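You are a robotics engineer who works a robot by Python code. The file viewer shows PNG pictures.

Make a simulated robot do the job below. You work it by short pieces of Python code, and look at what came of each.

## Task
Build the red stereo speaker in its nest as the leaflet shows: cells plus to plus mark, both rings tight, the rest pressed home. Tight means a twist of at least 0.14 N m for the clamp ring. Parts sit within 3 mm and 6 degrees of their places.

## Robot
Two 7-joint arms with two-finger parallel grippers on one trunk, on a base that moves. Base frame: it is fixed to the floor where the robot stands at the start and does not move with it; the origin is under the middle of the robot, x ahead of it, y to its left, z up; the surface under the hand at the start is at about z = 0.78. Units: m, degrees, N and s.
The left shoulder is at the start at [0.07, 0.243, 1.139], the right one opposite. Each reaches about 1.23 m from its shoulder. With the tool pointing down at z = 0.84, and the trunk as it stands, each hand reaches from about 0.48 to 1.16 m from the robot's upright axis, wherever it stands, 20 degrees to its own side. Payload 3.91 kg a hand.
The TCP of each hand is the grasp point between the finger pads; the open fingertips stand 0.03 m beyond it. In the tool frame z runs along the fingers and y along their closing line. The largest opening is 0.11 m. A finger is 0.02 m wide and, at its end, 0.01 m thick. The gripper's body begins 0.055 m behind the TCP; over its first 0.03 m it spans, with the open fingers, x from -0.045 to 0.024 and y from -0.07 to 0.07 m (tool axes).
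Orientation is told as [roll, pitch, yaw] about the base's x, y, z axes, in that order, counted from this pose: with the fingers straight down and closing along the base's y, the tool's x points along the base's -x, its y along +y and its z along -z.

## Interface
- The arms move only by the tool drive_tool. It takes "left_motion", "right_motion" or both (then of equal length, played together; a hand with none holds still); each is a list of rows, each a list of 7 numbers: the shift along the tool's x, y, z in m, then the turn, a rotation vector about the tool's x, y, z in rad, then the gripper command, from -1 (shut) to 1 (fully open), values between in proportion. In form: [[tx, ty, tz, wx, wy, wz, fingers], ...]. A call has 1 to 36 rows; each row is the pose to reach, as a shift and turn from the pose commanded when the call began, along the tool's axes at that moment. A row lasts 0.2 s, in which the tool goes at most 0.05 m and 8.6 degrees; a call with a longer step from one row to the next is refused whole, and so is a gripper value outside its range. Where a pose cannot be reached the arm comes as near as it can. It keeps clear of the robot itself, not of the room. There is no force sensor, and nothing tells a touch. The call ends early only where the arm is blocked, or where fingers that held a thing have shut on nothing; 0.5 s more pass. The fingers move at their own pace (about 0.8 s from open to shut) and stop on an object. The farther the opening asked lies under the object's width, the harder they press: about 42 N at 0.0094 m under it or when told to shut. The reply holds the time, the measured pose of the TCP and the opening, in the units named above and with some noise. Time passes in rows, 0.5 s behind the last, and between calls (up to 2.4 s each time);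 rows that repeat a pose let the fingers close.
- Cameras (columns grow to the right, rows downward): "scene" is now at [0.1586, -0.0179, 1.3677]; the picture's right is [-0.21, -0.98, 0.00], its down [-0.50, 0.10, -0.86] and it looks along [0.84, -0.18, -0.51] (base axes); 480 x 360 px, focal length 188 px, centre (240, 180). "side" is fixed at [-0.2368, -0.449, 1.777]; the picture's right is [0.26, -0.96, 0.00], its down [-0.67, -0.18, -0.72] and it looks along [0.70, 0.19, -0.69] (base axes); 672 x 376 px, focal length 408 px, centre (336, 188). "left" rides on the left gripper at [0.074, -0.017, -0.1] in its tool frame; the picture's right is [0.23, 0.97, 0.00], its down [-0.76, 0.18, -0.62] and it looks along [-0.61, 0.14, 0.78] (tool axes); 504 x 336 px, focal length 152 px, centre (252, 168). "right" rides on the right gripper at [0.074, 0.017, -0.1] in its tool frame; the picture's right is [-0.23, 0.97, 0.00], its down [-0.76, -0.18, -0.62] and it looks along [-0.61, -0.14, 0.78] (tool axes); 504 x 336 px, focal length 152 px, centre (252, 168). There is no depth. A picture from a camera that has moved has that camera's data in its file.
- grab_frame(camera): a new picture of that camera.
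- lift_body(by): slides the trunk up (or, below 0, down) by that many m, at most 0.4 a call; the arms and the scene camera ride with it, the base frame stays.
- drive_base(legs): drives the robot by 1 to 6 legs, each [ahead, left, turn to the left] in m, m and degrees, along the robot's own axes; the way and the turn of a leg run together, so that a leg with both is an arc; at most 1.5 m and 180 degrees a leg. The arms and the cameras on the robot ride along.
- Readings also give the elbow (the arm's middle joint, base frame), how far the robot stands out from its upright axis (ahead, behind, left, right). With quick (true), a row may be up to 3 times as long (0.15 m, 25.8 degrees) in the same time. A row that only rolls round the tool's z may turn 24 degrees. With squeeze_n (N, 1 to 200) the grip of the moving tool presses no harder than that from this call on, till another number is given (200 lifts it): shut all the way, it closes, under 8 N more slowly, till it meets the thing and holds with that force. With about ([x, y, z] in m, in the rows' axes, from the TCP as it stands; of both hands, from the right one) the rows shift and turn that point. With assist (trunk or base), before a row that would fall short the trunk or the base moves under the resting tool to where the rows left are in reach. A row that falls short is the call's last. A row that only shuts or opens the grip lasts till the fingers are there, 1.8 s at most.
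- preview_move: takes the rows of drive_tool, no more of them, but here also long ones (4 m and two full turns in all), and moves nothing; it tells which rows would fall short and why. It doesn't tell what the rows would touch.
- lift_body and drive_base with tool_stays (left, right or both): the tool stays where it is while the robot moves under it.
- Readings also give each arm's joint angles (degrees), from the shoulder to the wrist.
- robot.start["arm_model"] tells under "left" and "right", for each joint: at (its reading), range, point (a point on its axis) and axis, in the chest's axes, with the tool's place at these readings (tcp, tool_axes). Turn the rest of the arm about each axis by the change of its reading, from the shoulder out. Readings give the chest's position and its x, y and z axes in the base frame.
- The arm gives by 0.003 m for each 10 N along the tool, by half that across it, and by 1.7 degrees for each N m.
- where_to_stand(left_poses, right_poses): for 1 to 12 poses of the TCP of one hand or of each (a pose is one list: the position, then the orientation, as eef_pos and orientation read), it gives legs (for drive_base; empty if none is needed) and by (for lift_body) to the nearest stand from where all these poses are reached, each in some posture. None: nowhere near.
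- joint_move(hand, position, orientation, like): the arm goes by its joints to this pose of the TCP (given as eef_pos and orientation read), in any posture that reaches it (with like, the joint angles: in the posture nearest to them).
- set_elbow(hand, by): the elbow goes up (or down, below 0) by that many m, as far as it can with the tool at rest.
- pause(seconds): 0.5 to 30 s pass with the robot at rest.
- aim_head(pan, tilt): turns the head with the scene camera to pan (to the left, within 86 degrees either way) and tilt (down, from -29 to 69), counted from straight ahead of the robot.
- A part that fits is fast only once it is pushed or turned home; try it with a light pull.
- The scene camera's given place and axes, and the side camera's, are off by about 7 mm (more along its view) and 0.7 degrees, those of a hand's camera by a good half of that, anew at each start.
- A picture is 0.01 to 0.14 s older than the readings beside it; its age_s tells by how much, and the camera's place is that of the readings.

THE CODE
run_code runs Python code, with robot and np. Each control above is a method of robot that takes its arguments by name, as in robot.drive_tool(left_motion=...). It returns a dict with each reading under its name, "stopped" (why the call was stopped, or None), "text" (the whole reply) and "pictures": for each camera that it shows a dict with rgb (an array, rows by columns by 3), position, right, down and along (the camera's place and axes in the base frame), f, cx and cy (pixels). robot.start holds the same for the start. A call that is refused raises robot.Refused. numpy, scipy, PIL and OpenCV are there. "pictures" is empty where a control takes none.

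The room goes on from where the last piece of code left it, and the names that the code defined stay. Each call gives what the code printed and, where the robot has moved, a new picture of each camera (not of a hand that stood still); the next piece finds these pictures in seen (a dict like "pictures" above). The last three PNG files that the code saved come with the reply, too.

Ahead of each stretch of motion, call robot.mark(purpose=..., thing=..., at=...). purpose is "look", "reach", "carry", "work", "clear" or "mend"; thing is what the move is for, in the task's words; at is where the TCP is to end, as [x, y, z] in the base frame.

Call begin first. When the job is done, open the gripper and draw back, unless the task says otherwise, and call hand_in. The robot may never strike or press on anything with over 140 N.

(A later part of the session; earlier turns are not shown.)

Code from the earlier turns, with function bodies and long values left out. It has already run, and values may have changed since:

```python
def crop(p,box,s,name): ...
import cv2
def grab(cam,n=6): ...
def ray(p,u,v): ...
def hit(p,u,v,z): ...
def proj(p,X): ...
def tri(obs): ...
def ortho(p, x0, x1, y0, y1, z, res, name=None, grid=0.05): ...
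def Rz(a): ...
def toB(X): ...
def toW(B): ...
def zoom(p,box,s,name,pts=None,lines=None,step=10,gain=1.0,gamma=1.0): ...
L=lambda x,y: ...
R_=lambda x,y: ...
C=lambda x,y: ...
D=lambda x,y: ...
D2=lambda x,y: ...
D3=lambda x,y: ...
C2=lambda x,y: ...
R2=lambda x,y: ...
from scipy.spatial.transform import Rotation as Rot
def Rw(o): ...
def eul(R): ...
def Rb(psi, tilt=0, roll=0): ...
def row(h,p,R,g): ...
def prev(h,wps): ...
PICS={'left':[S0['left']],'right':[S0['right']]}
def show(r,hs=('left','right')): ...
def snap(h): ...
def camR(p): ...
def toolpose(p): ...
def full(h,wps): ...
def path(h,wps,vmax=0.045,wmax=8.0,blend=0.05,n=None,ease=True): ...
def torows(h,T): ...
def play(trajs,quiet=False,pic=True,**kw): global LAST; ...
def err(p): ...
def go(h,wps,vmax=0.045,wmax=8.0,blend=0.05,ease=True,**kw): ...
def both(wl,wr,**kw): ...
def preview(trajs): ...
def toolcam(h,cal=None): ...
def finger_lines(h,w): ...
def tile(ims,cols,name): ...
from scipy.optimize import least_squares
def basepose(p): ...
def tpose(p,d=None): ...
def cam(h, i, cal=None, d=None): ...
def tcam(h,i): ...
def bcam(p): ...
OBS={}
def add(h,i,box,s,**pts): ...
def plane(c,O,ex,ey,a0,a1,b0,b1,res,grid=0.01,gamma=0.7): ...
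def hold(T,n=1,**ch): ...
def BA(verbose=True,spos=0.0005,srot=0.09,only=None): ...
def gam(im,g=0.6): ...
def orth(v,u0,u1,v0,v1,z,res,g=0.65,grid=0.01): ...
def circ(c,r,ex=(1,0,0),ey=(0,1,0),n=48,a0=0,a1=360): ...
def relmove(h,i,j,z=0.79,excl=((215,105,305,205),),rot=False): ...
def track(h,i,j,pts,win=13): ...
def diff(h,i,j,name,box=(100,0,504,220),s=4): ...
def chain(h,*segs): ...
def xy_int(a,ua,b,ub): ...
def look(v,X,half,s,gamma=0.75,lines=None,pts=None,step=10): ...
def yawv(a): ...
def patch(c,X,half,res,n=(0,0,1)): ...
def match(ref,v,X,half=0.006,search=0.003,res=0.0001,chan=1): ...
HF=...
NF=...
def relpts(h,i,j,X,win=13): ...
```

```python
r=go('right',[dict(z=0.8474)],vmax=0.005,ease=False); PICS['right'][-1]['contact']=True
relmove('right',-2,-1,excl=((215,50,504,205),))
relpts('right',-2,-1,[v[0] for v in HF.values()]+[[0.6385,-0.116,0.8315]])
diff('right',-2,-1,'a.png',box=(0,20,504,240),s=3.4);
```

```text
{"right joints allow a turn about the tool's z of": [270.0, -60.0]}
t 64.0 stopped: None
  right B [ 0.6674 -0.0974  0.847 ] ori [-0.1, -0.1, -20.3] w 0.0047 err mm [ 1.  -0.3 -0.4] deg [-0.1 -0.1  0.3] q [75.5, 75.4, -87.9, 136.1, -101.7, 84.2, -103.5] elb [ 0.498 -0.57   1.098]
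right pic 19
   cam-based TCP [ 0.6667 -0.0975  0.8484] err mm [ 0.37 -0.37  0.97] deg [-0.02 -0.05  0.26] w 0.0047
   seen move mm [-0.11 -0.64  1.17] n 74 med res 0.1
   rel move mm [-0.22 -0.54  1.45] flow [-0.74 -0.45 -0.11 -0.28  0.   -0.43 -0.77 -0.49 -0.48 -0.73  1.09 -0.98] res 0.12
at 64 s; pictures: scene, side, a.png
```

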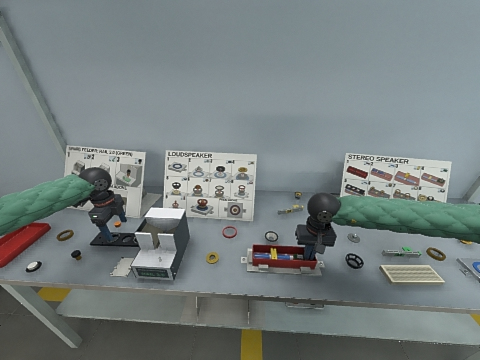

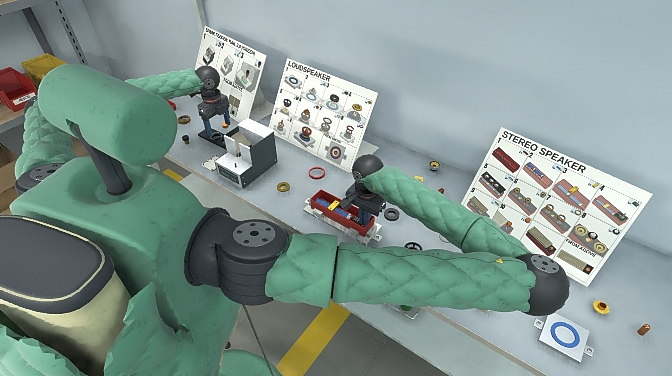

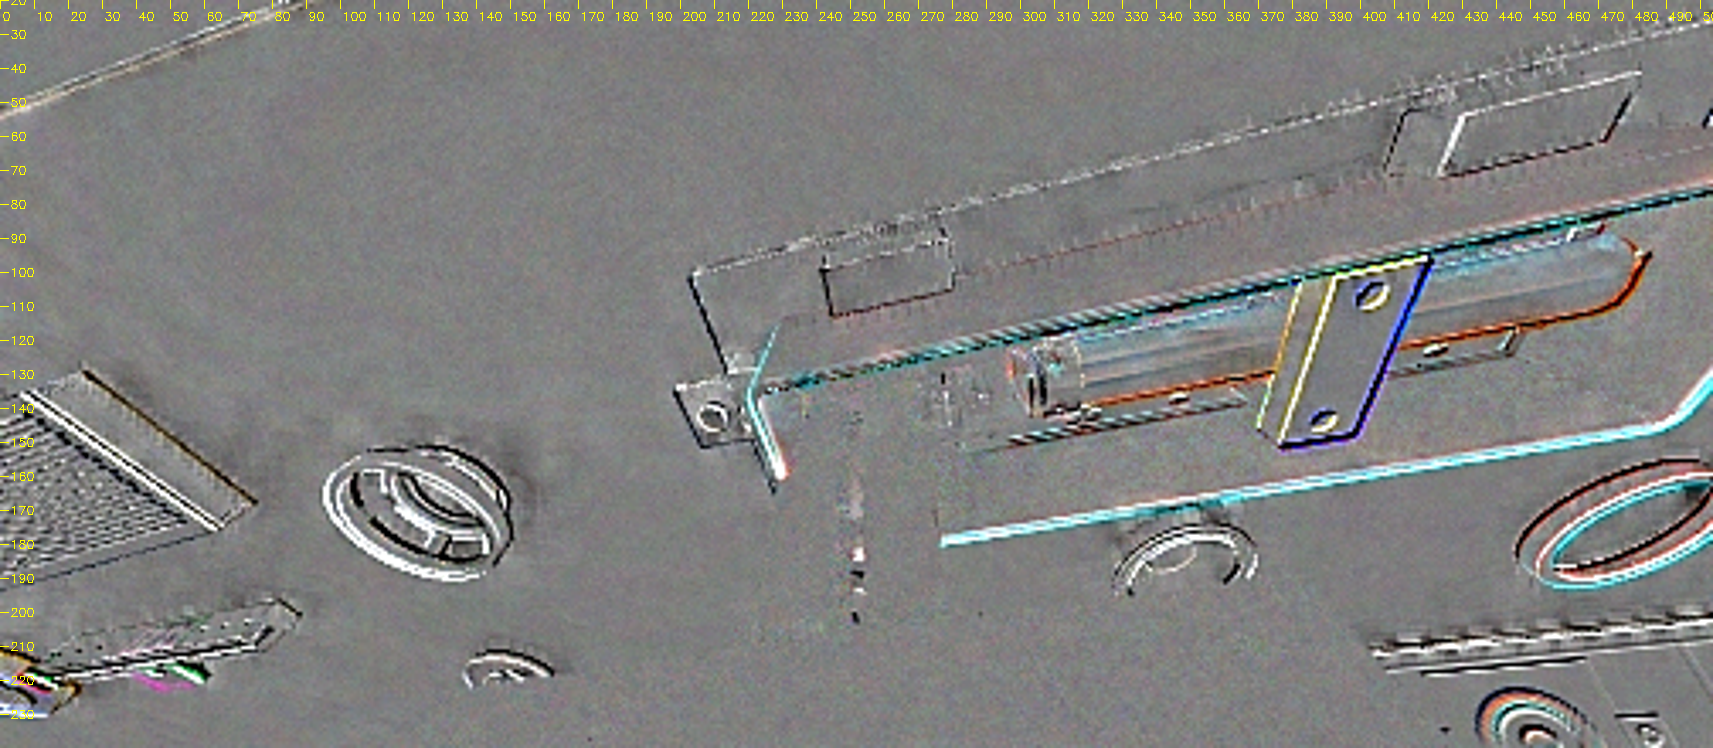

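```python
T=chain('right',([dict(z=0.856,dv=0.0005,du=0.0001)],dict(vmax=0.005,ease=False)))
r=play({'right':T})
r=go('right',[dict(z=0.8362)],vmax=0.004,ease=False); PICS['right'][-1]['contact']=True
relmove('right',17,-1,excl=((215,50,504,205),))
HP=[v[0] for v in HF.values()]+[[0.6385,-0.116,0.8315]]
relpts('right',18,-1,HP)
r=go('right',[dict(z=0.8452)],vmax=0.005,ease=False); PICS['right'][-1]['contact']=True
print('against the held picture 18')
relmove('right',18,-1,excl=((215,50,504,205),))
relpts('right',18,-1,HP)
diff('right',18,-1,'a.png',box=(0,20,504,240),s=3.4);
```

```text
{"right joints allow a turn about the tool's z of": [270.0, -60.0]}
t 64.8 stopped: None
  right B [ 0.6675 -0.0947  0.8566] ori [-0.1, -0.1, -20.3] w 0.0047 err mm [1.1 1.9 0.6] deg [-0.1 -0.1  0.3] q [76.0, 75.5, -87.2, 136.3, -100.8, 85.0, -103.5] elb [ 0.501 -0.572  1.101]
right pic 20
   cam-based TCP [ 0.6672 -0.0963  0.8573] err mm [0.75 0.34 1.34] deg [-0.17 -0.06  0.28] w 0.0047
{"right joints allow a turn about the tool's z of": [270.0, -70.0]}
t 65.9 stopped: None
  right B [ 0.6667 -0.097   0.8458] ori [0.0, -0.5, -20.4] w 0.0047 err mm [ 0.3 -0.4  9.6] deg [-0.01 -0.5   0.2 ] q [74.8, 75.3, -87.6, 135.9, -102.3, 83.9, -103.6] elb [ 0.503 -0.569  1.096]
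right pic 21
   cam-based TCP [ 0.6659 -0.0974  0.8463] err mm [-0.54 -0.76 10.13] deg [-0.   -0.33  0.26] w 0.0047
   seen move mm [-0.64 -0.08 -0.28] n 65 med res 0.11
   rel move mm [-0.37 -0.01 -0.1 ] flow [-0.15  0.56 -0.2   0.55 -0.04  0.38  0.16  0.6  -0.06  0.53  0.22 -0.04] res 0.2
{"right joints allow a turn about the tool's z of": [270.0, -70.0]}
t 66.6 stopped: None
  right B [ 0.6671 -0.0969  0.846 ] ori [0.1, -0.1, -20.3] w 0.0047 err mm [ 0.7 -0.3  0.8] deg [ 0.1 -0.1  0.3] q [74.8, 75.3, -87.4, 136.0, -101.9, 84.2, -103.5] elb [ 0.499 -0.57   1.099]
right pic 22
   cam-based TCP [ 0.6672 -0.0977  0.8463] err mm [ 0.73 -1.07  1.14] deg [-0.05 -0.17  0.23] w 0.0047
against the held picture 18
   seen move mm [-0.09  0.33 -0.61] n 74 med res 0.11
   rel move mm [-0.29 -0.03 -0.03] flow [-0.13  0.61 -0.22  0.65 -0.03  0.39  0.06  0.18 -0.04  0.4   0.26 -0.18] res 0.24
at 67 s; pictures: scene, side, a.png
```

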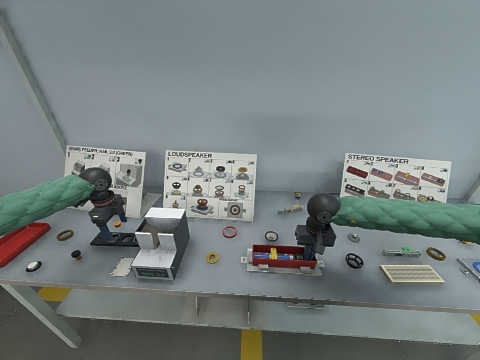

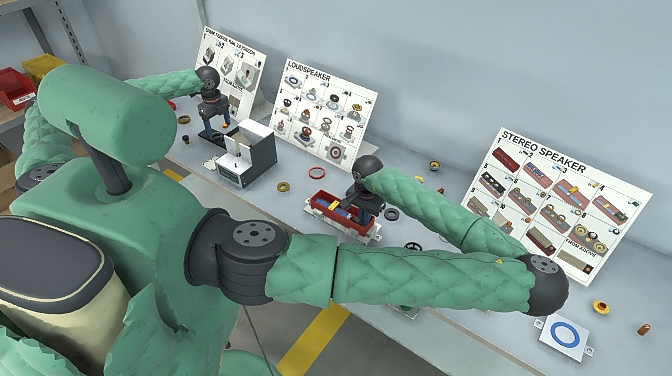

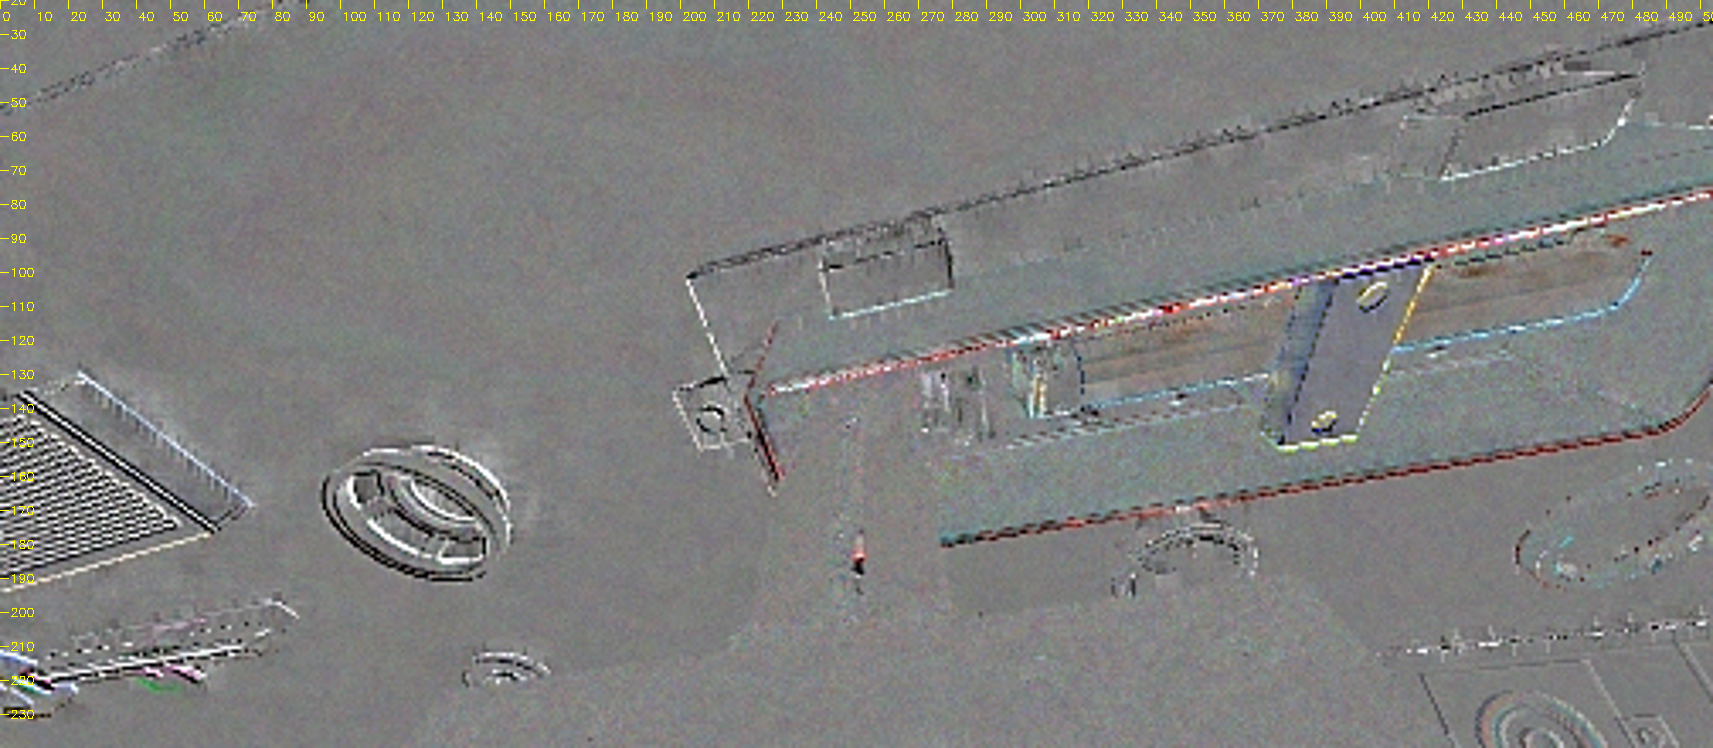

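```python
r=go('right',[dict(z=0.8464)],vmax=0.005,ease=False); PICS['right'][-1]['contact']=True
relmove('right',-2,-1,excl=((215,50,504,205),))
relpts('right',-2,-1,HP)
print(track('right',-2,-1,[(280,139),(293,148)],win=15))
diff('right',-2,-1,'a.png',box=(0,20,504,240),s=3.4);
```

```text
{"right joints allow a turn about the tool's z of": [270.0, -70.0]}
t 67.1 stopped: None
  right B [ 0.6659 -0.0968  0.8461] ori [0.0, -0.1, -20.3] w 0.0047 err mm [-0.6 -0.2 -0.3] deg [-0.  -0.1  0.3] q [74.8, 75.3, -87.3, 136.0, -101.8, 84.3, -103.5] elb [ 0.499 -0.57   1.099]
right pic 23
   cam-based TCP [ 0.6671 -0.0978  0.8468] err mm [ 0.65 -1.24  0.37] deg [-0.09 -0.11  0.22] w 0.0047
   seen move mm [-0.03 -0.32  0.48] n 67 med res 0.11
   rel move mm [ 0.4   0.34 -0.17] flow [-0.07 -0.68 -0.06 -0.73 -0.17 -0.52 -0.19  0.01 -0.14 -0.39 -0.78  0.49] res 0.34
[[ 0.523   0.625 ]
 [-0.0592 -0.7536]]
at 67 s; pictures: scene, side, a.png
```

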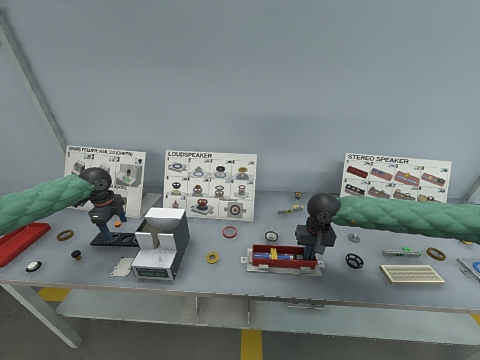

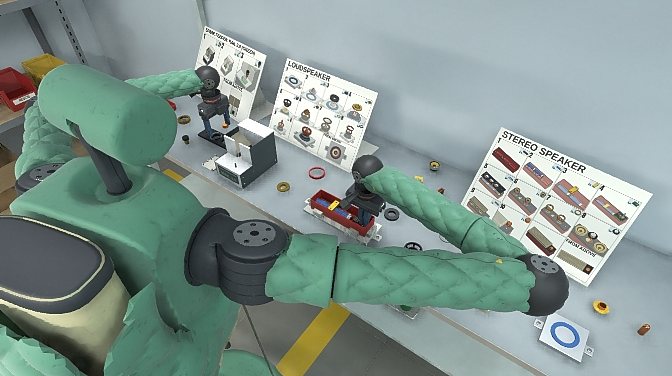

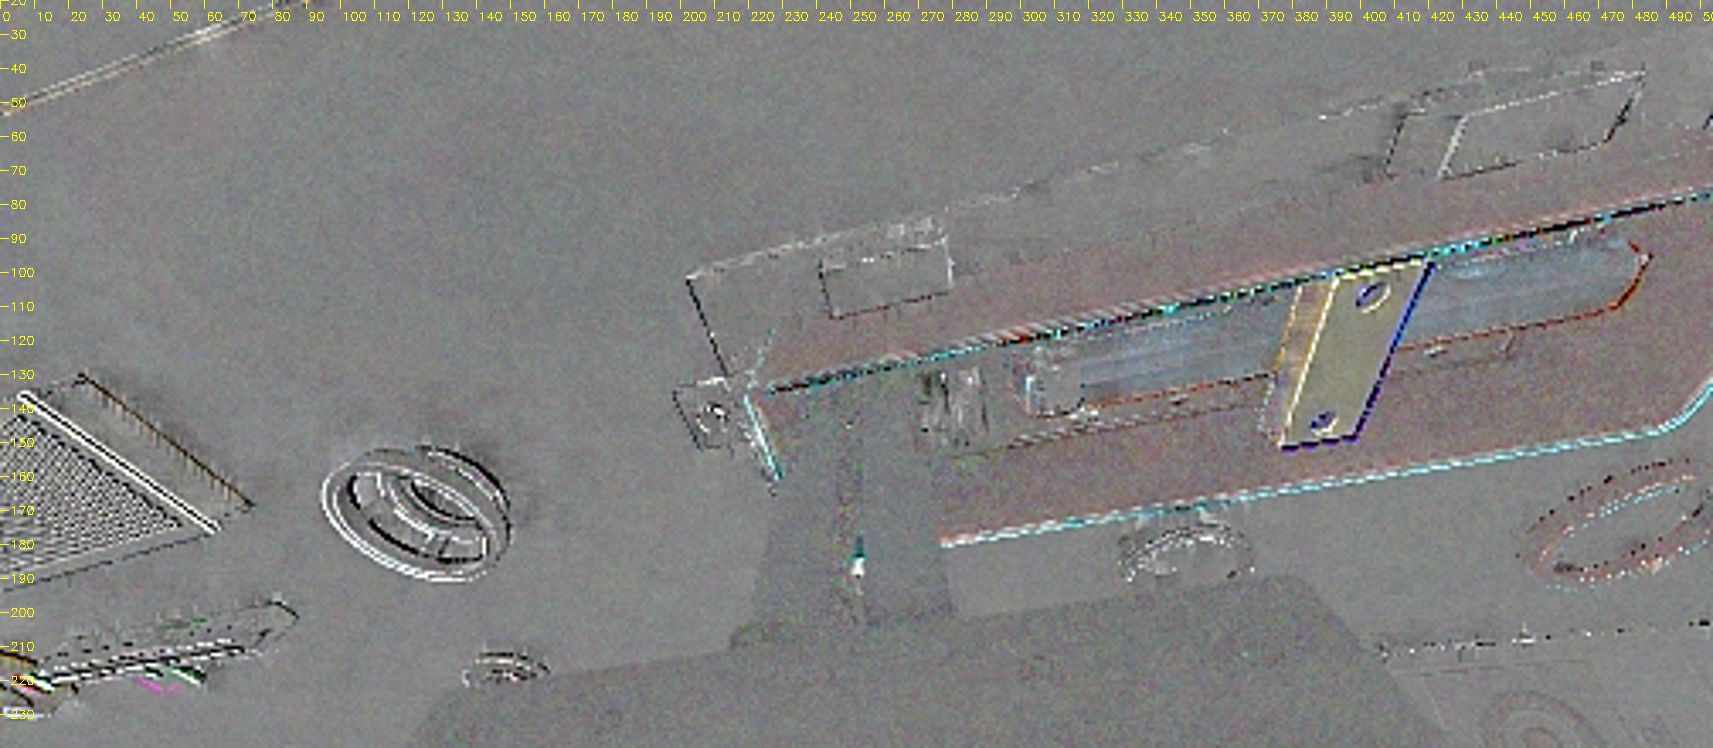

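```python
from scipy.ndimage import map_coordinates, gaussian_filter
def shift(h,i,j,box,sig=0.8):
    a,b=[gaussian_filter(PICS[h][k]['rgb'].astype(float),(sig,sig,0)) for k in (i,j)]
    Y,X=np.mgrid[box[1]:box[3],box[0]:box[2]]; A=a[Y,X]
    def f(p):
        B=np.stack([map_coordinates(b[box[1]-8:box[3]+8,box[0]-8:box[2]+8,k],[Y-box[1]+8+p[1],X-box[0]+8+p[0]],order=3) for k in range(3)],-1)
        out=[]
        for k in range(3):
            M=np.c_[B[...,k].ravel(),np.ones(X.size)]; out.append(M@np.linalg.lstsq(M,A[...,k].ravel(),rcond=None)[0]-A[...,k].ravel())
        return np.concatenate(out)
    return least_squares(f,[0.01,0.01],diff_step=0.1,x_scale=1).x.round(2)
BX=dict(fins=(272,132,292,150),cellend=(301,124,320,139),plus=(312,139,325,148),rimR=(219,130,232,150),rimB=(280,168,320,184),clipB=(380,138,398,150),nestR=(202,134,217,149),basket=(92,150,152,192))
for j in (14,15,17,18,19,20,22,23):
    print(j,' '.join(f"{k} {shift('right',21,j,b)}" for k,b in BX.items() if j!=20 or k=='fins'))
c=cam('right',21)
for k,X in dict(fins=[0.668,-0.068,0.813],cellend=[0.668,-0.043,0.811],rimB=[0.698,-0.05,0.8315]).items(): print(k,'per mm up',(proj(c,np.array(X)-[0,0,.001])-proj(c,X)).round(2))
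```

```text
14 fins [-0.18 -0.41] cellend [-0.32 -0.95] plus [-0.34 -1.07] rimR [-0.03 -1.67] rimB [-1.87 -1.27] clipB [-0.69 -1.51] nestR [ 0.18 -0.94] basket [ 0.35 -0.89]
15 fins [-0.17 -0.39] cellend [-0.68 -2.1 ] plus [-0.73 -2.07] rimR [ 0.84 -2.95] rimB [-1.65 -2.97] clipB [-1.9  -2.93] nestR [ 0.88 -2.27] basket [ 1.97 -2.51]
17 fins [-0.03 -0.09] cellend [ 0.13 -0.46] plus [ 0.09 -0.61] rimR [-0.19 -0.54] rimB [-1.6 -0.4] clipB [ 0.51 -0.95] nestR [-0.18 -0.85] basket [-0.28 -0.5 ]
18 fins [ 0.   -0.04] cellend [-0.   -0.24] plus [ 0.14 -0.26] rimR [ 0.19 -0.43] rimB [-1.69 -0.25] clipB [-0.02 -0.5 ] nestR [ 0.15 -0.64] basket [ 0.5  -0.58]
19 fins [-0.01 -0.01] cellend [ 0.19 -0.76] plus [ 0.08 -0.74] rimR [ 0.93 -0.9 ] rimB [-1.75 -1.06] clipB [-0.43 -1.24] nestR [ 1.01 -0.97] basket [ 1.57 -1.18]
20 fins [-0.01 -0.02]
22 fins [ 0.   -0.06] cellend [-0.11 -0.1 ] plus [-0.01 -0.06] rimR [-0.22 -0.05] rimB [-1.02 -0.02] clipB [-0.02 -0.19] nestR [ 0.   -0.25] basket [ 0.06 -0.19]
23 fins [ 0.01 -0.05] cellend [-0.16 -0.21] plus [ 0.01 -0.27] rimR [ 0.08 -0.42] rimB [-1.72 -0.23] clipB [-0.2 -0.4] nestR [ 0.21 -0.39] basket [ 0.5  -0.47]
fins per mm up [-0.16 -0.52]
cellend per mm up [-0.31 -0.49]
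rimB per mm up [-0.3  -0.69]
at 67 s; pictures: none, as the robot has not moved
```

```python
def rays(c):
    V,U=np.mgrid[0:336,0:504]+.5
    return c['along']+c['right']*((U-252)/152.1)[...,None]+c['down']*((V-168)/152.1)[...,None]
def boxhit(o,D,lo,hi):
    with np.errstate(divide='ignore',invalid='ignore'):
        t1=(np.array(lo)-o)/D;t2=(np.array(hi)-o)/D
    tn=np.minimum(t1,t2).max(-1);tf=np.maximum(t1,t2).min(-1)
    return np.where((tn<tf)&(tn>0),tn,np.inf)
HC=np.array([0.6695,-0.0105,0]);HY=np.radians(-1.1)
def scene_depth(c,boxes):
    D=rays(c);o=c['position']
    tt=np.where(D[...,2]<-0.05,(0.785-o[2])/D[...,2],np.inf)
    X=o+D*np.minimum(tt,9)[...,None]
    tt=np.where(X[...,0]<0.548,o[2]/-D[...,2],tt)
    tl=boxhit(o,D,[0.92,-2,0.7],[0.93,2,1.2]); tt=np.minimum(tt,tl)
    R=Rz(HY);o2=(o-HC)@R;D2=D@R
    th=np.min([boxhit(o2,D2,*b) for b in boxes],0)
    return D,tt,th
HB=[([-.03,-.107,.789],[.03,.107,.7927]),([-.03,-.107,.789],[-.027,.107,.8315]),([.027,-.107,.789],[.03,.107,.8315]),([-.03,-.107,.789],[.03,-.104,.8315]),([-.03,.104,.789],[.03,.107,.8315]),([-.008,-.039,.79],[.008,.1,.811]),([-.022,.023,.8155],[.022,.041,.8235])]
from scipy.ndimage import binary_dilation, binary_erosion, minimum_filter
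def gripmask(h,w):
    m=np.zeros((336,504),np.uint8); c=toolcam(h)
    for b in ([[-.012,-w/2-.017,-.06],[.012,w/2+.017,.032]],[[-.024,-.058,-.12],[.026,.058,-.052]]):
        q=proj(c,np.array([[x,y,z] for x in (b[0][0],b[1][0]) for y in (b[0][1],b[1][1]) for z in (b[0][2],b[1][2])]))
        cv2.fillConvexPoly(m,cv2.convexHull(q.astype(np.int32)),1)
    return binary_dilation(m,iterations=3)
def prep(rgb):
    a=np.log(rgb.astype(float)+15); return gaussian_filter(a,(1,1,0))-gaussian_filter(a,(3,3,0))
def dense(h,i,j,X,mask,about):
    c=cam(h,i);A=prep(PICS[h][i]['rgb']);B=prep(PICS[h][j]['rgb'])
    gy,gx=np.gradient(A,axis=(0,1)); mask=mask&(np.sqrt((gx**2+gy**2).sum(-1))>0.03); mask[:5]=0;mask[:,:5]=0;mask[:,-5:]=0;mask[-5:]=0
    P=X[mask];a=A[mask];gx=gx[mask];gy=gy[mask]
    mv=lambda x:proj(c,(P-about-x[:3])@Rot.from_rotvec(x[3:]).as_matrix()+about)
    q0=mv(np.zeros(6));Jq=np.stack([(mv(np.eye(6)[k]*1e-5)-q0)/1e-5 for k in range(6)],-1)
    J=(gx[...,None]*Jq[:,None,0]+gy[...,None]*Jq[:,None,1]).reshape(-1,6);x=np.zeros(6)
    for it in range(12):
        q=mv(x)-.5; b=np.stack([map_coordinates(B[...,k],[q[:,1],q[:,0]],order=3) for k in range(3)],-1)
        e=(b-a).ravel();w=1/(1+(e/0.015)**2)
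        x-=np.linalg.solve((J*w[:,None]).T@J,(J*w[:,None]).T@e)
    return np.r_[x[:3]*1000,np.degrees(x[3:])].round(2)
def pulltest(h,i,js,boxes,excl=()):
    c=cam(h,i);D,tt,th=scene_depth(c,boxes);g=gripmask(h,PICS[h][i]['w'])
    for x0,y0,x1,y1 in excl: g[y0:y1,x0:x1]=True
    hm=np.isfinite(th); thd=np.where(hm,th,minimum_filter(th,7)); Xh=c['position']+D*np.minimum(thd,9)[...,None]
    loc=(Xh-HC)@Rz(HY)
    mh=np.isfinite(thd)&~g&~((Xh[...,2]<0.812)&((abs(loc[...,0])>0.029)|(abs(loc[...,1])>0.106)))
    mt=~binary_dilation(hm,iterations=5)&~g&np.isfinite(tt); Xt=c['position']+D*np.minimum(tt,9)[...,None]
    ab=tpose(PICS[h][i])[0]-[0,0,0.03]
    for j in js: print(j,'cmd z %.4f'%toB(PICS[h][j]['cmd'][0])[2],'vs bench',dense(h,i,j,Xt,mt,ab),'vs housing',dense(h,i,j,Xh,mh,ab))
pulltest('right',21,[14,15,17,18,19,22,23],HB,[(232,124,299,157)])
pulltest('right',7,[8],HB)
```

```text
14 cmd z 0.8375 vs bench [ 0.72 -0.15  1.31  0.03  0.24  0.  ] vs housing [ 0.86 -0.01  1.23  0.04  0.17  0.02]
15 cmd z 0.8497 vs bench [ 1.06 -0.49  2.87 -0.09  0.07  0.01] vs housing [ 0.79 -0.21  1.71 -0.33 -0.97  0.23]
17 cmd z 0.8340 vs bench [ 0.88 -0.14  0.13 -0.    0.01 -0.03] vs housing [ 0.65 -0.11  0.11  0.01 -0.02 -0.1 ]
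18 cmd z 0.8466 vs bench [ 0.42 -0.17  0.74 -0.08  0.34  0.01] vs housing [ 0.19 -0.08  0.47 -0.04  0.22 -0.07]
19 cmd z 0.8474 vs bench [ 0.28 -0.55  2.03 -0.1   0.32 -0.01] vs housing [ 0.07 -0.48  1.67 -0.02  0.24 -0.08]
22 cmd z 0.8452 vs bench [ 0.26  0.1   0.21 -0.04  0.23 -0.01] vs housing [ 0.21  0.1   0.05 -0.    0.16 -0.02]
23 cmd z 0.8464 vs bench [ 0.24 -0.03  0.74 -0.08  0.3  -0.01] vs housing [ 0.15  0.    0.54 -0.04  0.21 -0.04]
8 cmd z 0.8503 vs bench [ 0.02 -0.27  2.34  0.03  0.31 -0.06] vs housing [-0.03 -0.02  0.    0.02 -0.11  0.03]
at 67 s; pictures: none, as the robot has not moved
```

```python
# refine right-hand pictures on housing features
HF2=dict(HF)
for i in (6,13,14,21,22):
    for k,(X,hf) in HF.items():
        if i==6 and k in('cF','cB','m2'): continue
        uv,d,s_=match(('right',12),('right',i),X,hf)
        if s_>0.9: OBS.setdefault('H'+k,{})['right',i]=tuple(uv); OBS['H'+k]['right',12]=tuple(proj(cam('right',12),X))
def pnp(v,P):
    p=PICS[v[0]][v[1]];ks=[k for k in P if v in OBS.get(k,{})]
    f=lambda d:np.r_[np.ravel([proj(cam(*v,None,d),P[k])-OBS[k][v] for k in ks])/0.15,d[:3]/0.0007,d[3:]/np.radians(0.08)]
    o=least_squares(f,np.zeros(6),x_scale=1e-3);p['d']=o.x;print(v,tpose(p)[0],'res',(o.fun[:-6]*0.15).std().round(2));return tpose(p)
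PH={'H'+k:v[0] for k,v in HF.items()}
for i in (13,14,21,22): pnp(('right',i),PH)
tile([orth(('right',i),0.635,0.705,-0.125,-0.035,z,0.0001,0.55) for i,z in ((12,0.7967),(14,0.7983),(21,0.7983),(21,0.8315))],2,'a.png')
tile([look(('right',i),[0.668,-0.07,0.80],45,10,0.55) for i in (14,21)],2,'b.png')
c=cam('right',12)
tile([zoom(c,(0,215,110,336),7,None,gamma=0.9),zoom(cam('right',5),(0,215,120,336),7,None,gamma=0.9)],2,'c.png')
```

```text
('right', 13) [ 0.667  -0.0969  0.8568] res 0.04
('right', 14) [ 0.6665 -0.0971  0.8471] res 0.09
('right', 21) [ 0.6657 -0.0969  0.8457] res 0.09
('right', 22) [ 0.666  -0.0969  0.8458] res 0.09
('right', 14) (234, 90, 324, 180) 10
('right', 21) (234, 91, 324, 181) 10
at 67 s; pictures: a.png, b.png, c.png
```

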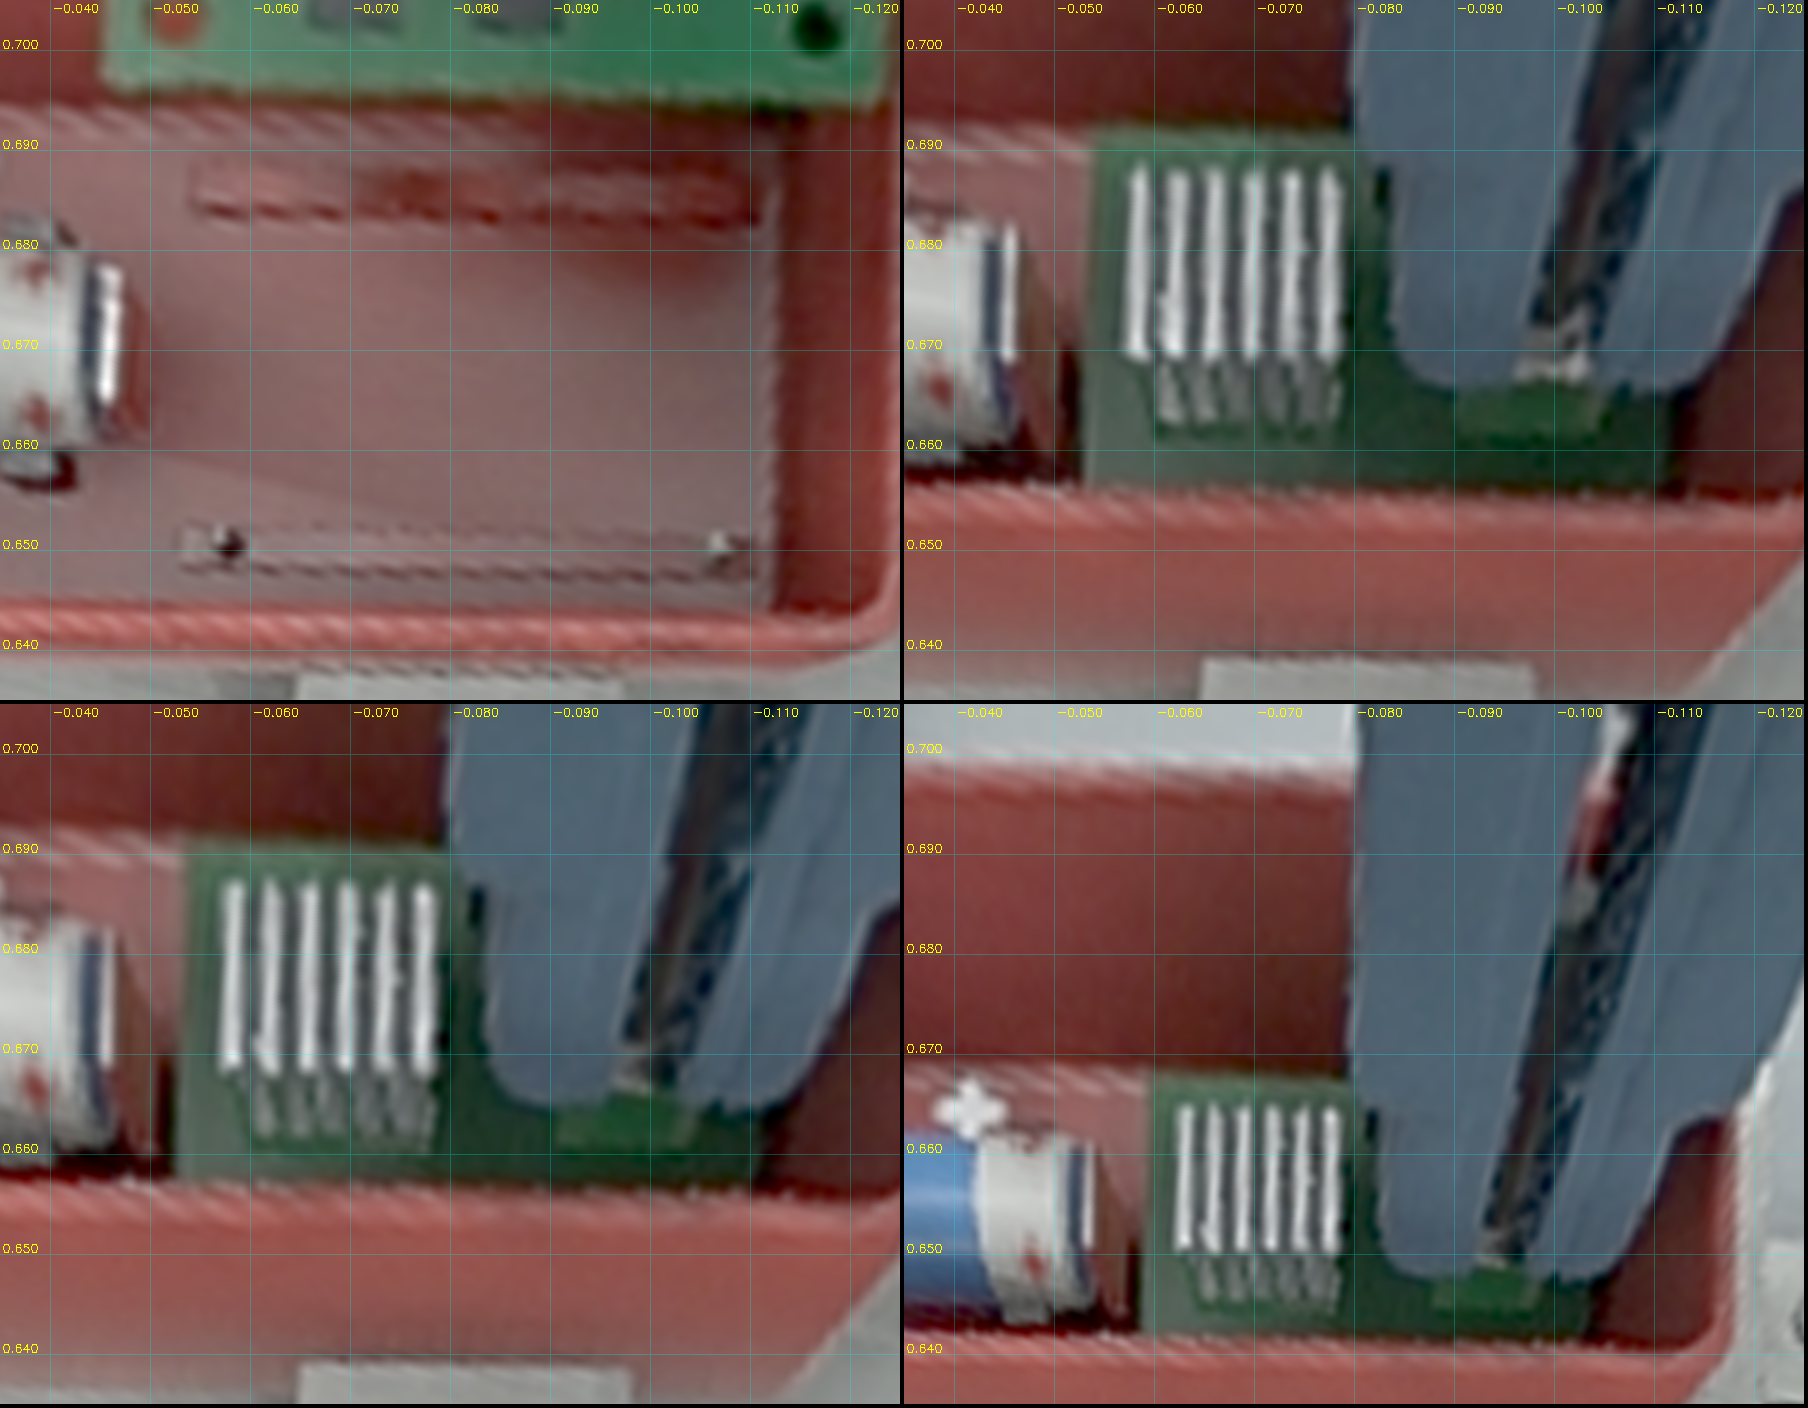

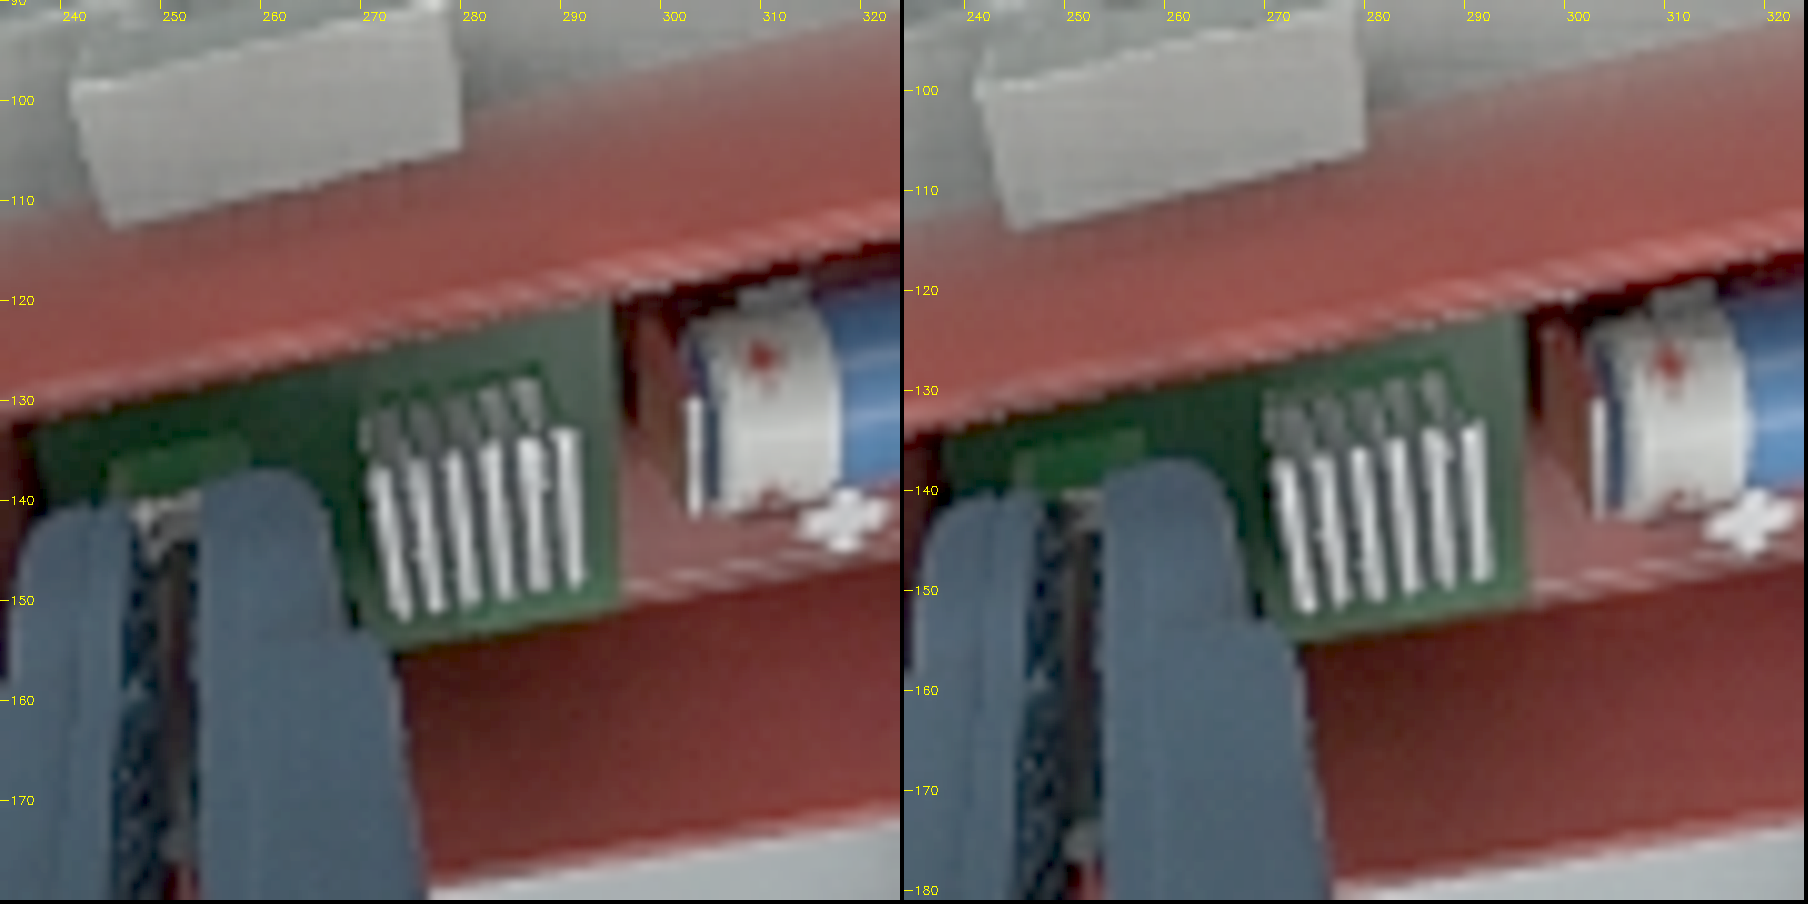

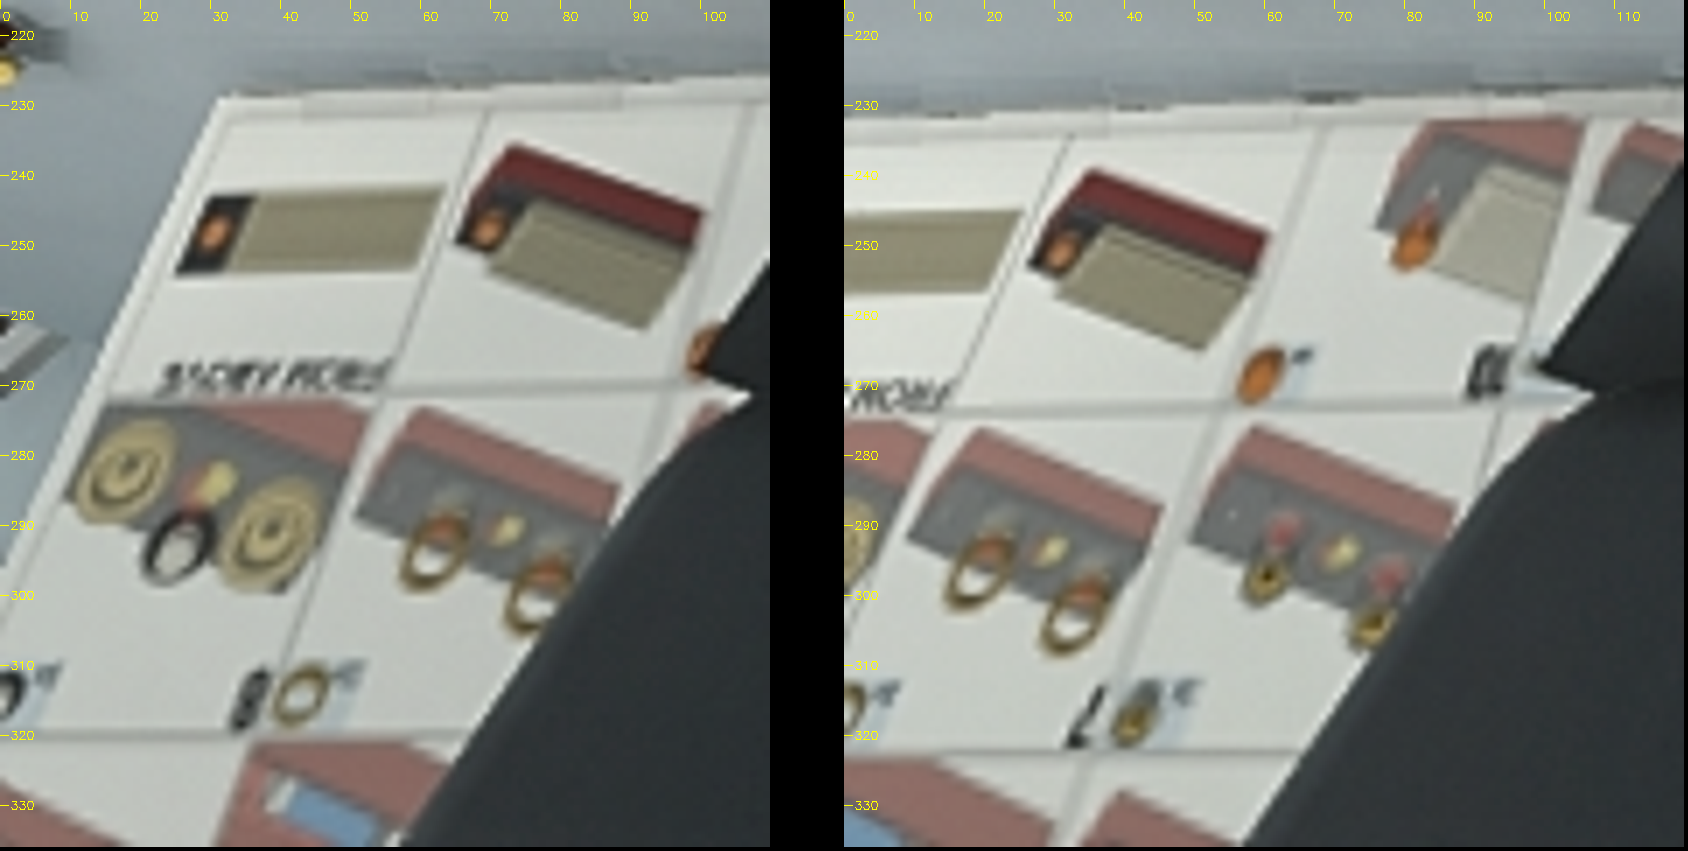

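```python
r=go('right',[dict(z=0.8225,du=0.0001)],vmax=0.004,ease=False); PICS['right'][-1]['contact']=True
def loc_h(i,P=PH):
    i=i%len(PICS['right'])
    for k,(X,hf) in HF.items():
        uv,d,s_=match(('right',12),('right',i),X,hf)
        if s_>0.9: OBS.setdefault('H'+k,{})['right',i]=tuple(uv)
    return pnp(('right',i),P)
loc_h(-1)
tile([orth(('right',i),0.635,0.705,-0.125,-0.035,0.7983,0.0001,0.55) for i in (21,-1)],2,'a.png')
```

```text
{"right joints allow a turn about the tool's z of": [270.0, -70.0]}
t 68.5 stopped: None
  right B [ 0.6667 -0.0962  0.8417] ori [0.0, -0.5, -20.2] w 0.0048 err mm [ 0.2  0.4 19.2] deg [-0.01 -0.5   0.4 ] q [74.0, 75.1, -87.3, 135.5, -102.7, 83.7, -103.8] elb [ 0.5   -0.569  1.092]
right pic 24
   cam-based TCP [ 0.6669 -0.0975  0.8423] err mm [ 0.31 -0.86 19.82] deg [-0.05 -0.46  0.22] w 0.0048
('right', 24) [ 0.6663 -0.0969  0.8421] res 0.1
at 69 s; pictures: scene, right, side, a.png
```

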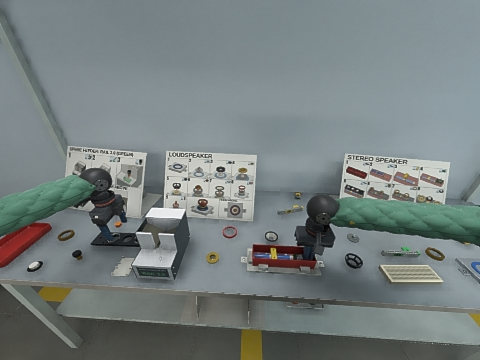

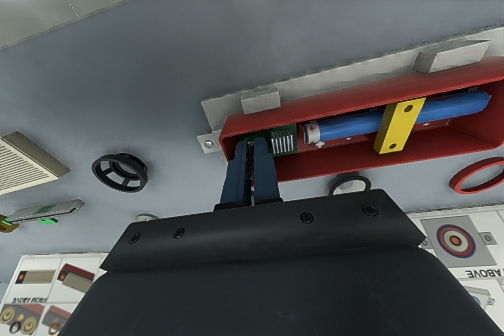

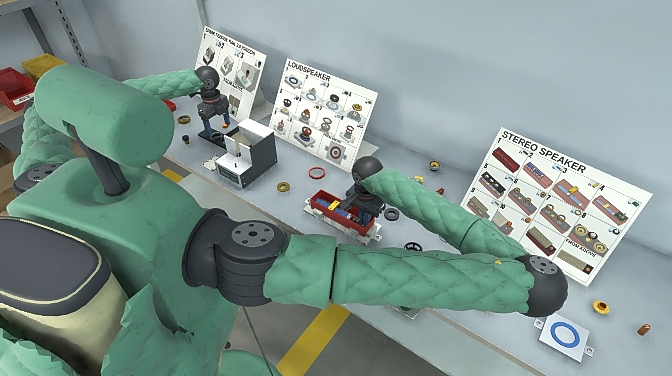

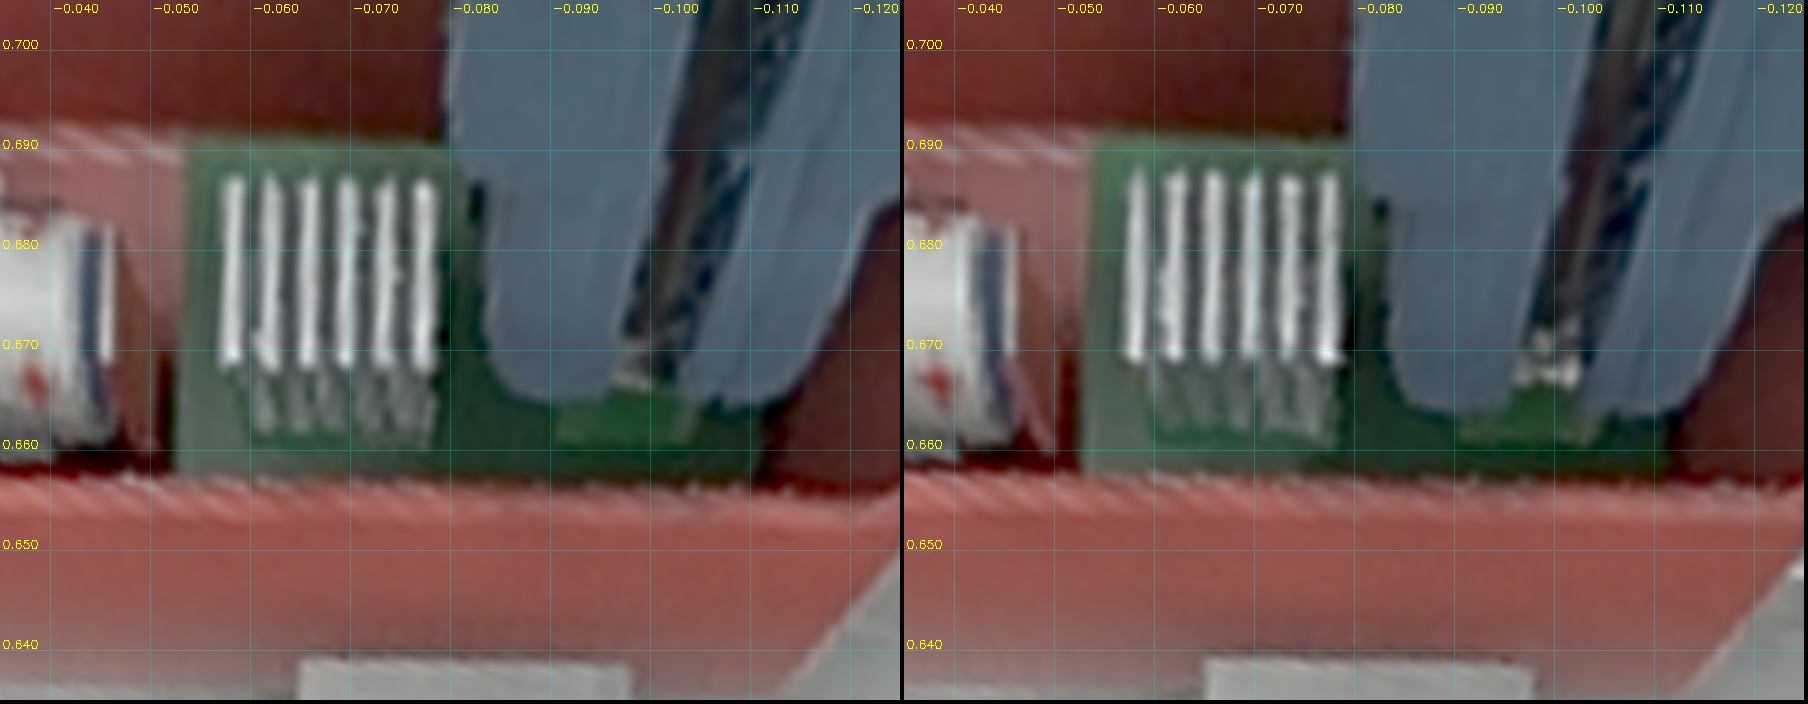

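```python
r=go('right',[dict(z=0.8434)],vmax=0.006,ease=False); PICS['right'][-1]['contact']=True
loc_h(-1)
pulltest('right',24,[25],HB,[(232,124,301,160)])
print(' '.join(f"{k} {shift('right',24,25,b)}" for k,b in BX.items()))
diff('right',-2,-1,'a.png',box=(0,20,504,240),s=3.4);
```

```text
{"right joints allow a turn about the tool's z of": [270.0, -70.0]}
t 69.8 stopped: None
  right B [ 0.6664 -0.0969  0.8433] ori [-0.2, -0.1, -20.3] w 0.0047 err mm [-0.2 -0.3 -0.1] deg [-0.2 -0.1  0.3] q [74.1, 75.3, -86.9, 136.0, -102.2, 84.3, -103.5] elb [ 0.499 -0.568  1.094]
right pic 25
   cam-based TCP [ 0.6665 -0.0967  0.8448] err mm [-0.09 -0.1   1.42] deg [-0.1  -0.15  0.26] w 0.0047
('right', 25) [ 0.6661 -0.0969  0.8434] res 0.1
25 cmd z 0.8434 vs bench [-0.19 -0.02  1.3  -0.08  0.36  0.04] vs housing [-0.18  0.2   0.93  0.01  0.29  0.02]
fins [-0.   -0.02] cellend [-0.43 -0.12] plus [-0.37 -0.15] rimR [ 0.36 -0.6 ] rimB [-1.75 -0.27] clipB [-0.88 -0.33] nestR [ 0.28 -0.35] basket [ 0.91 -0.59]
at 70 s; pictures: scene, side, a.png
```

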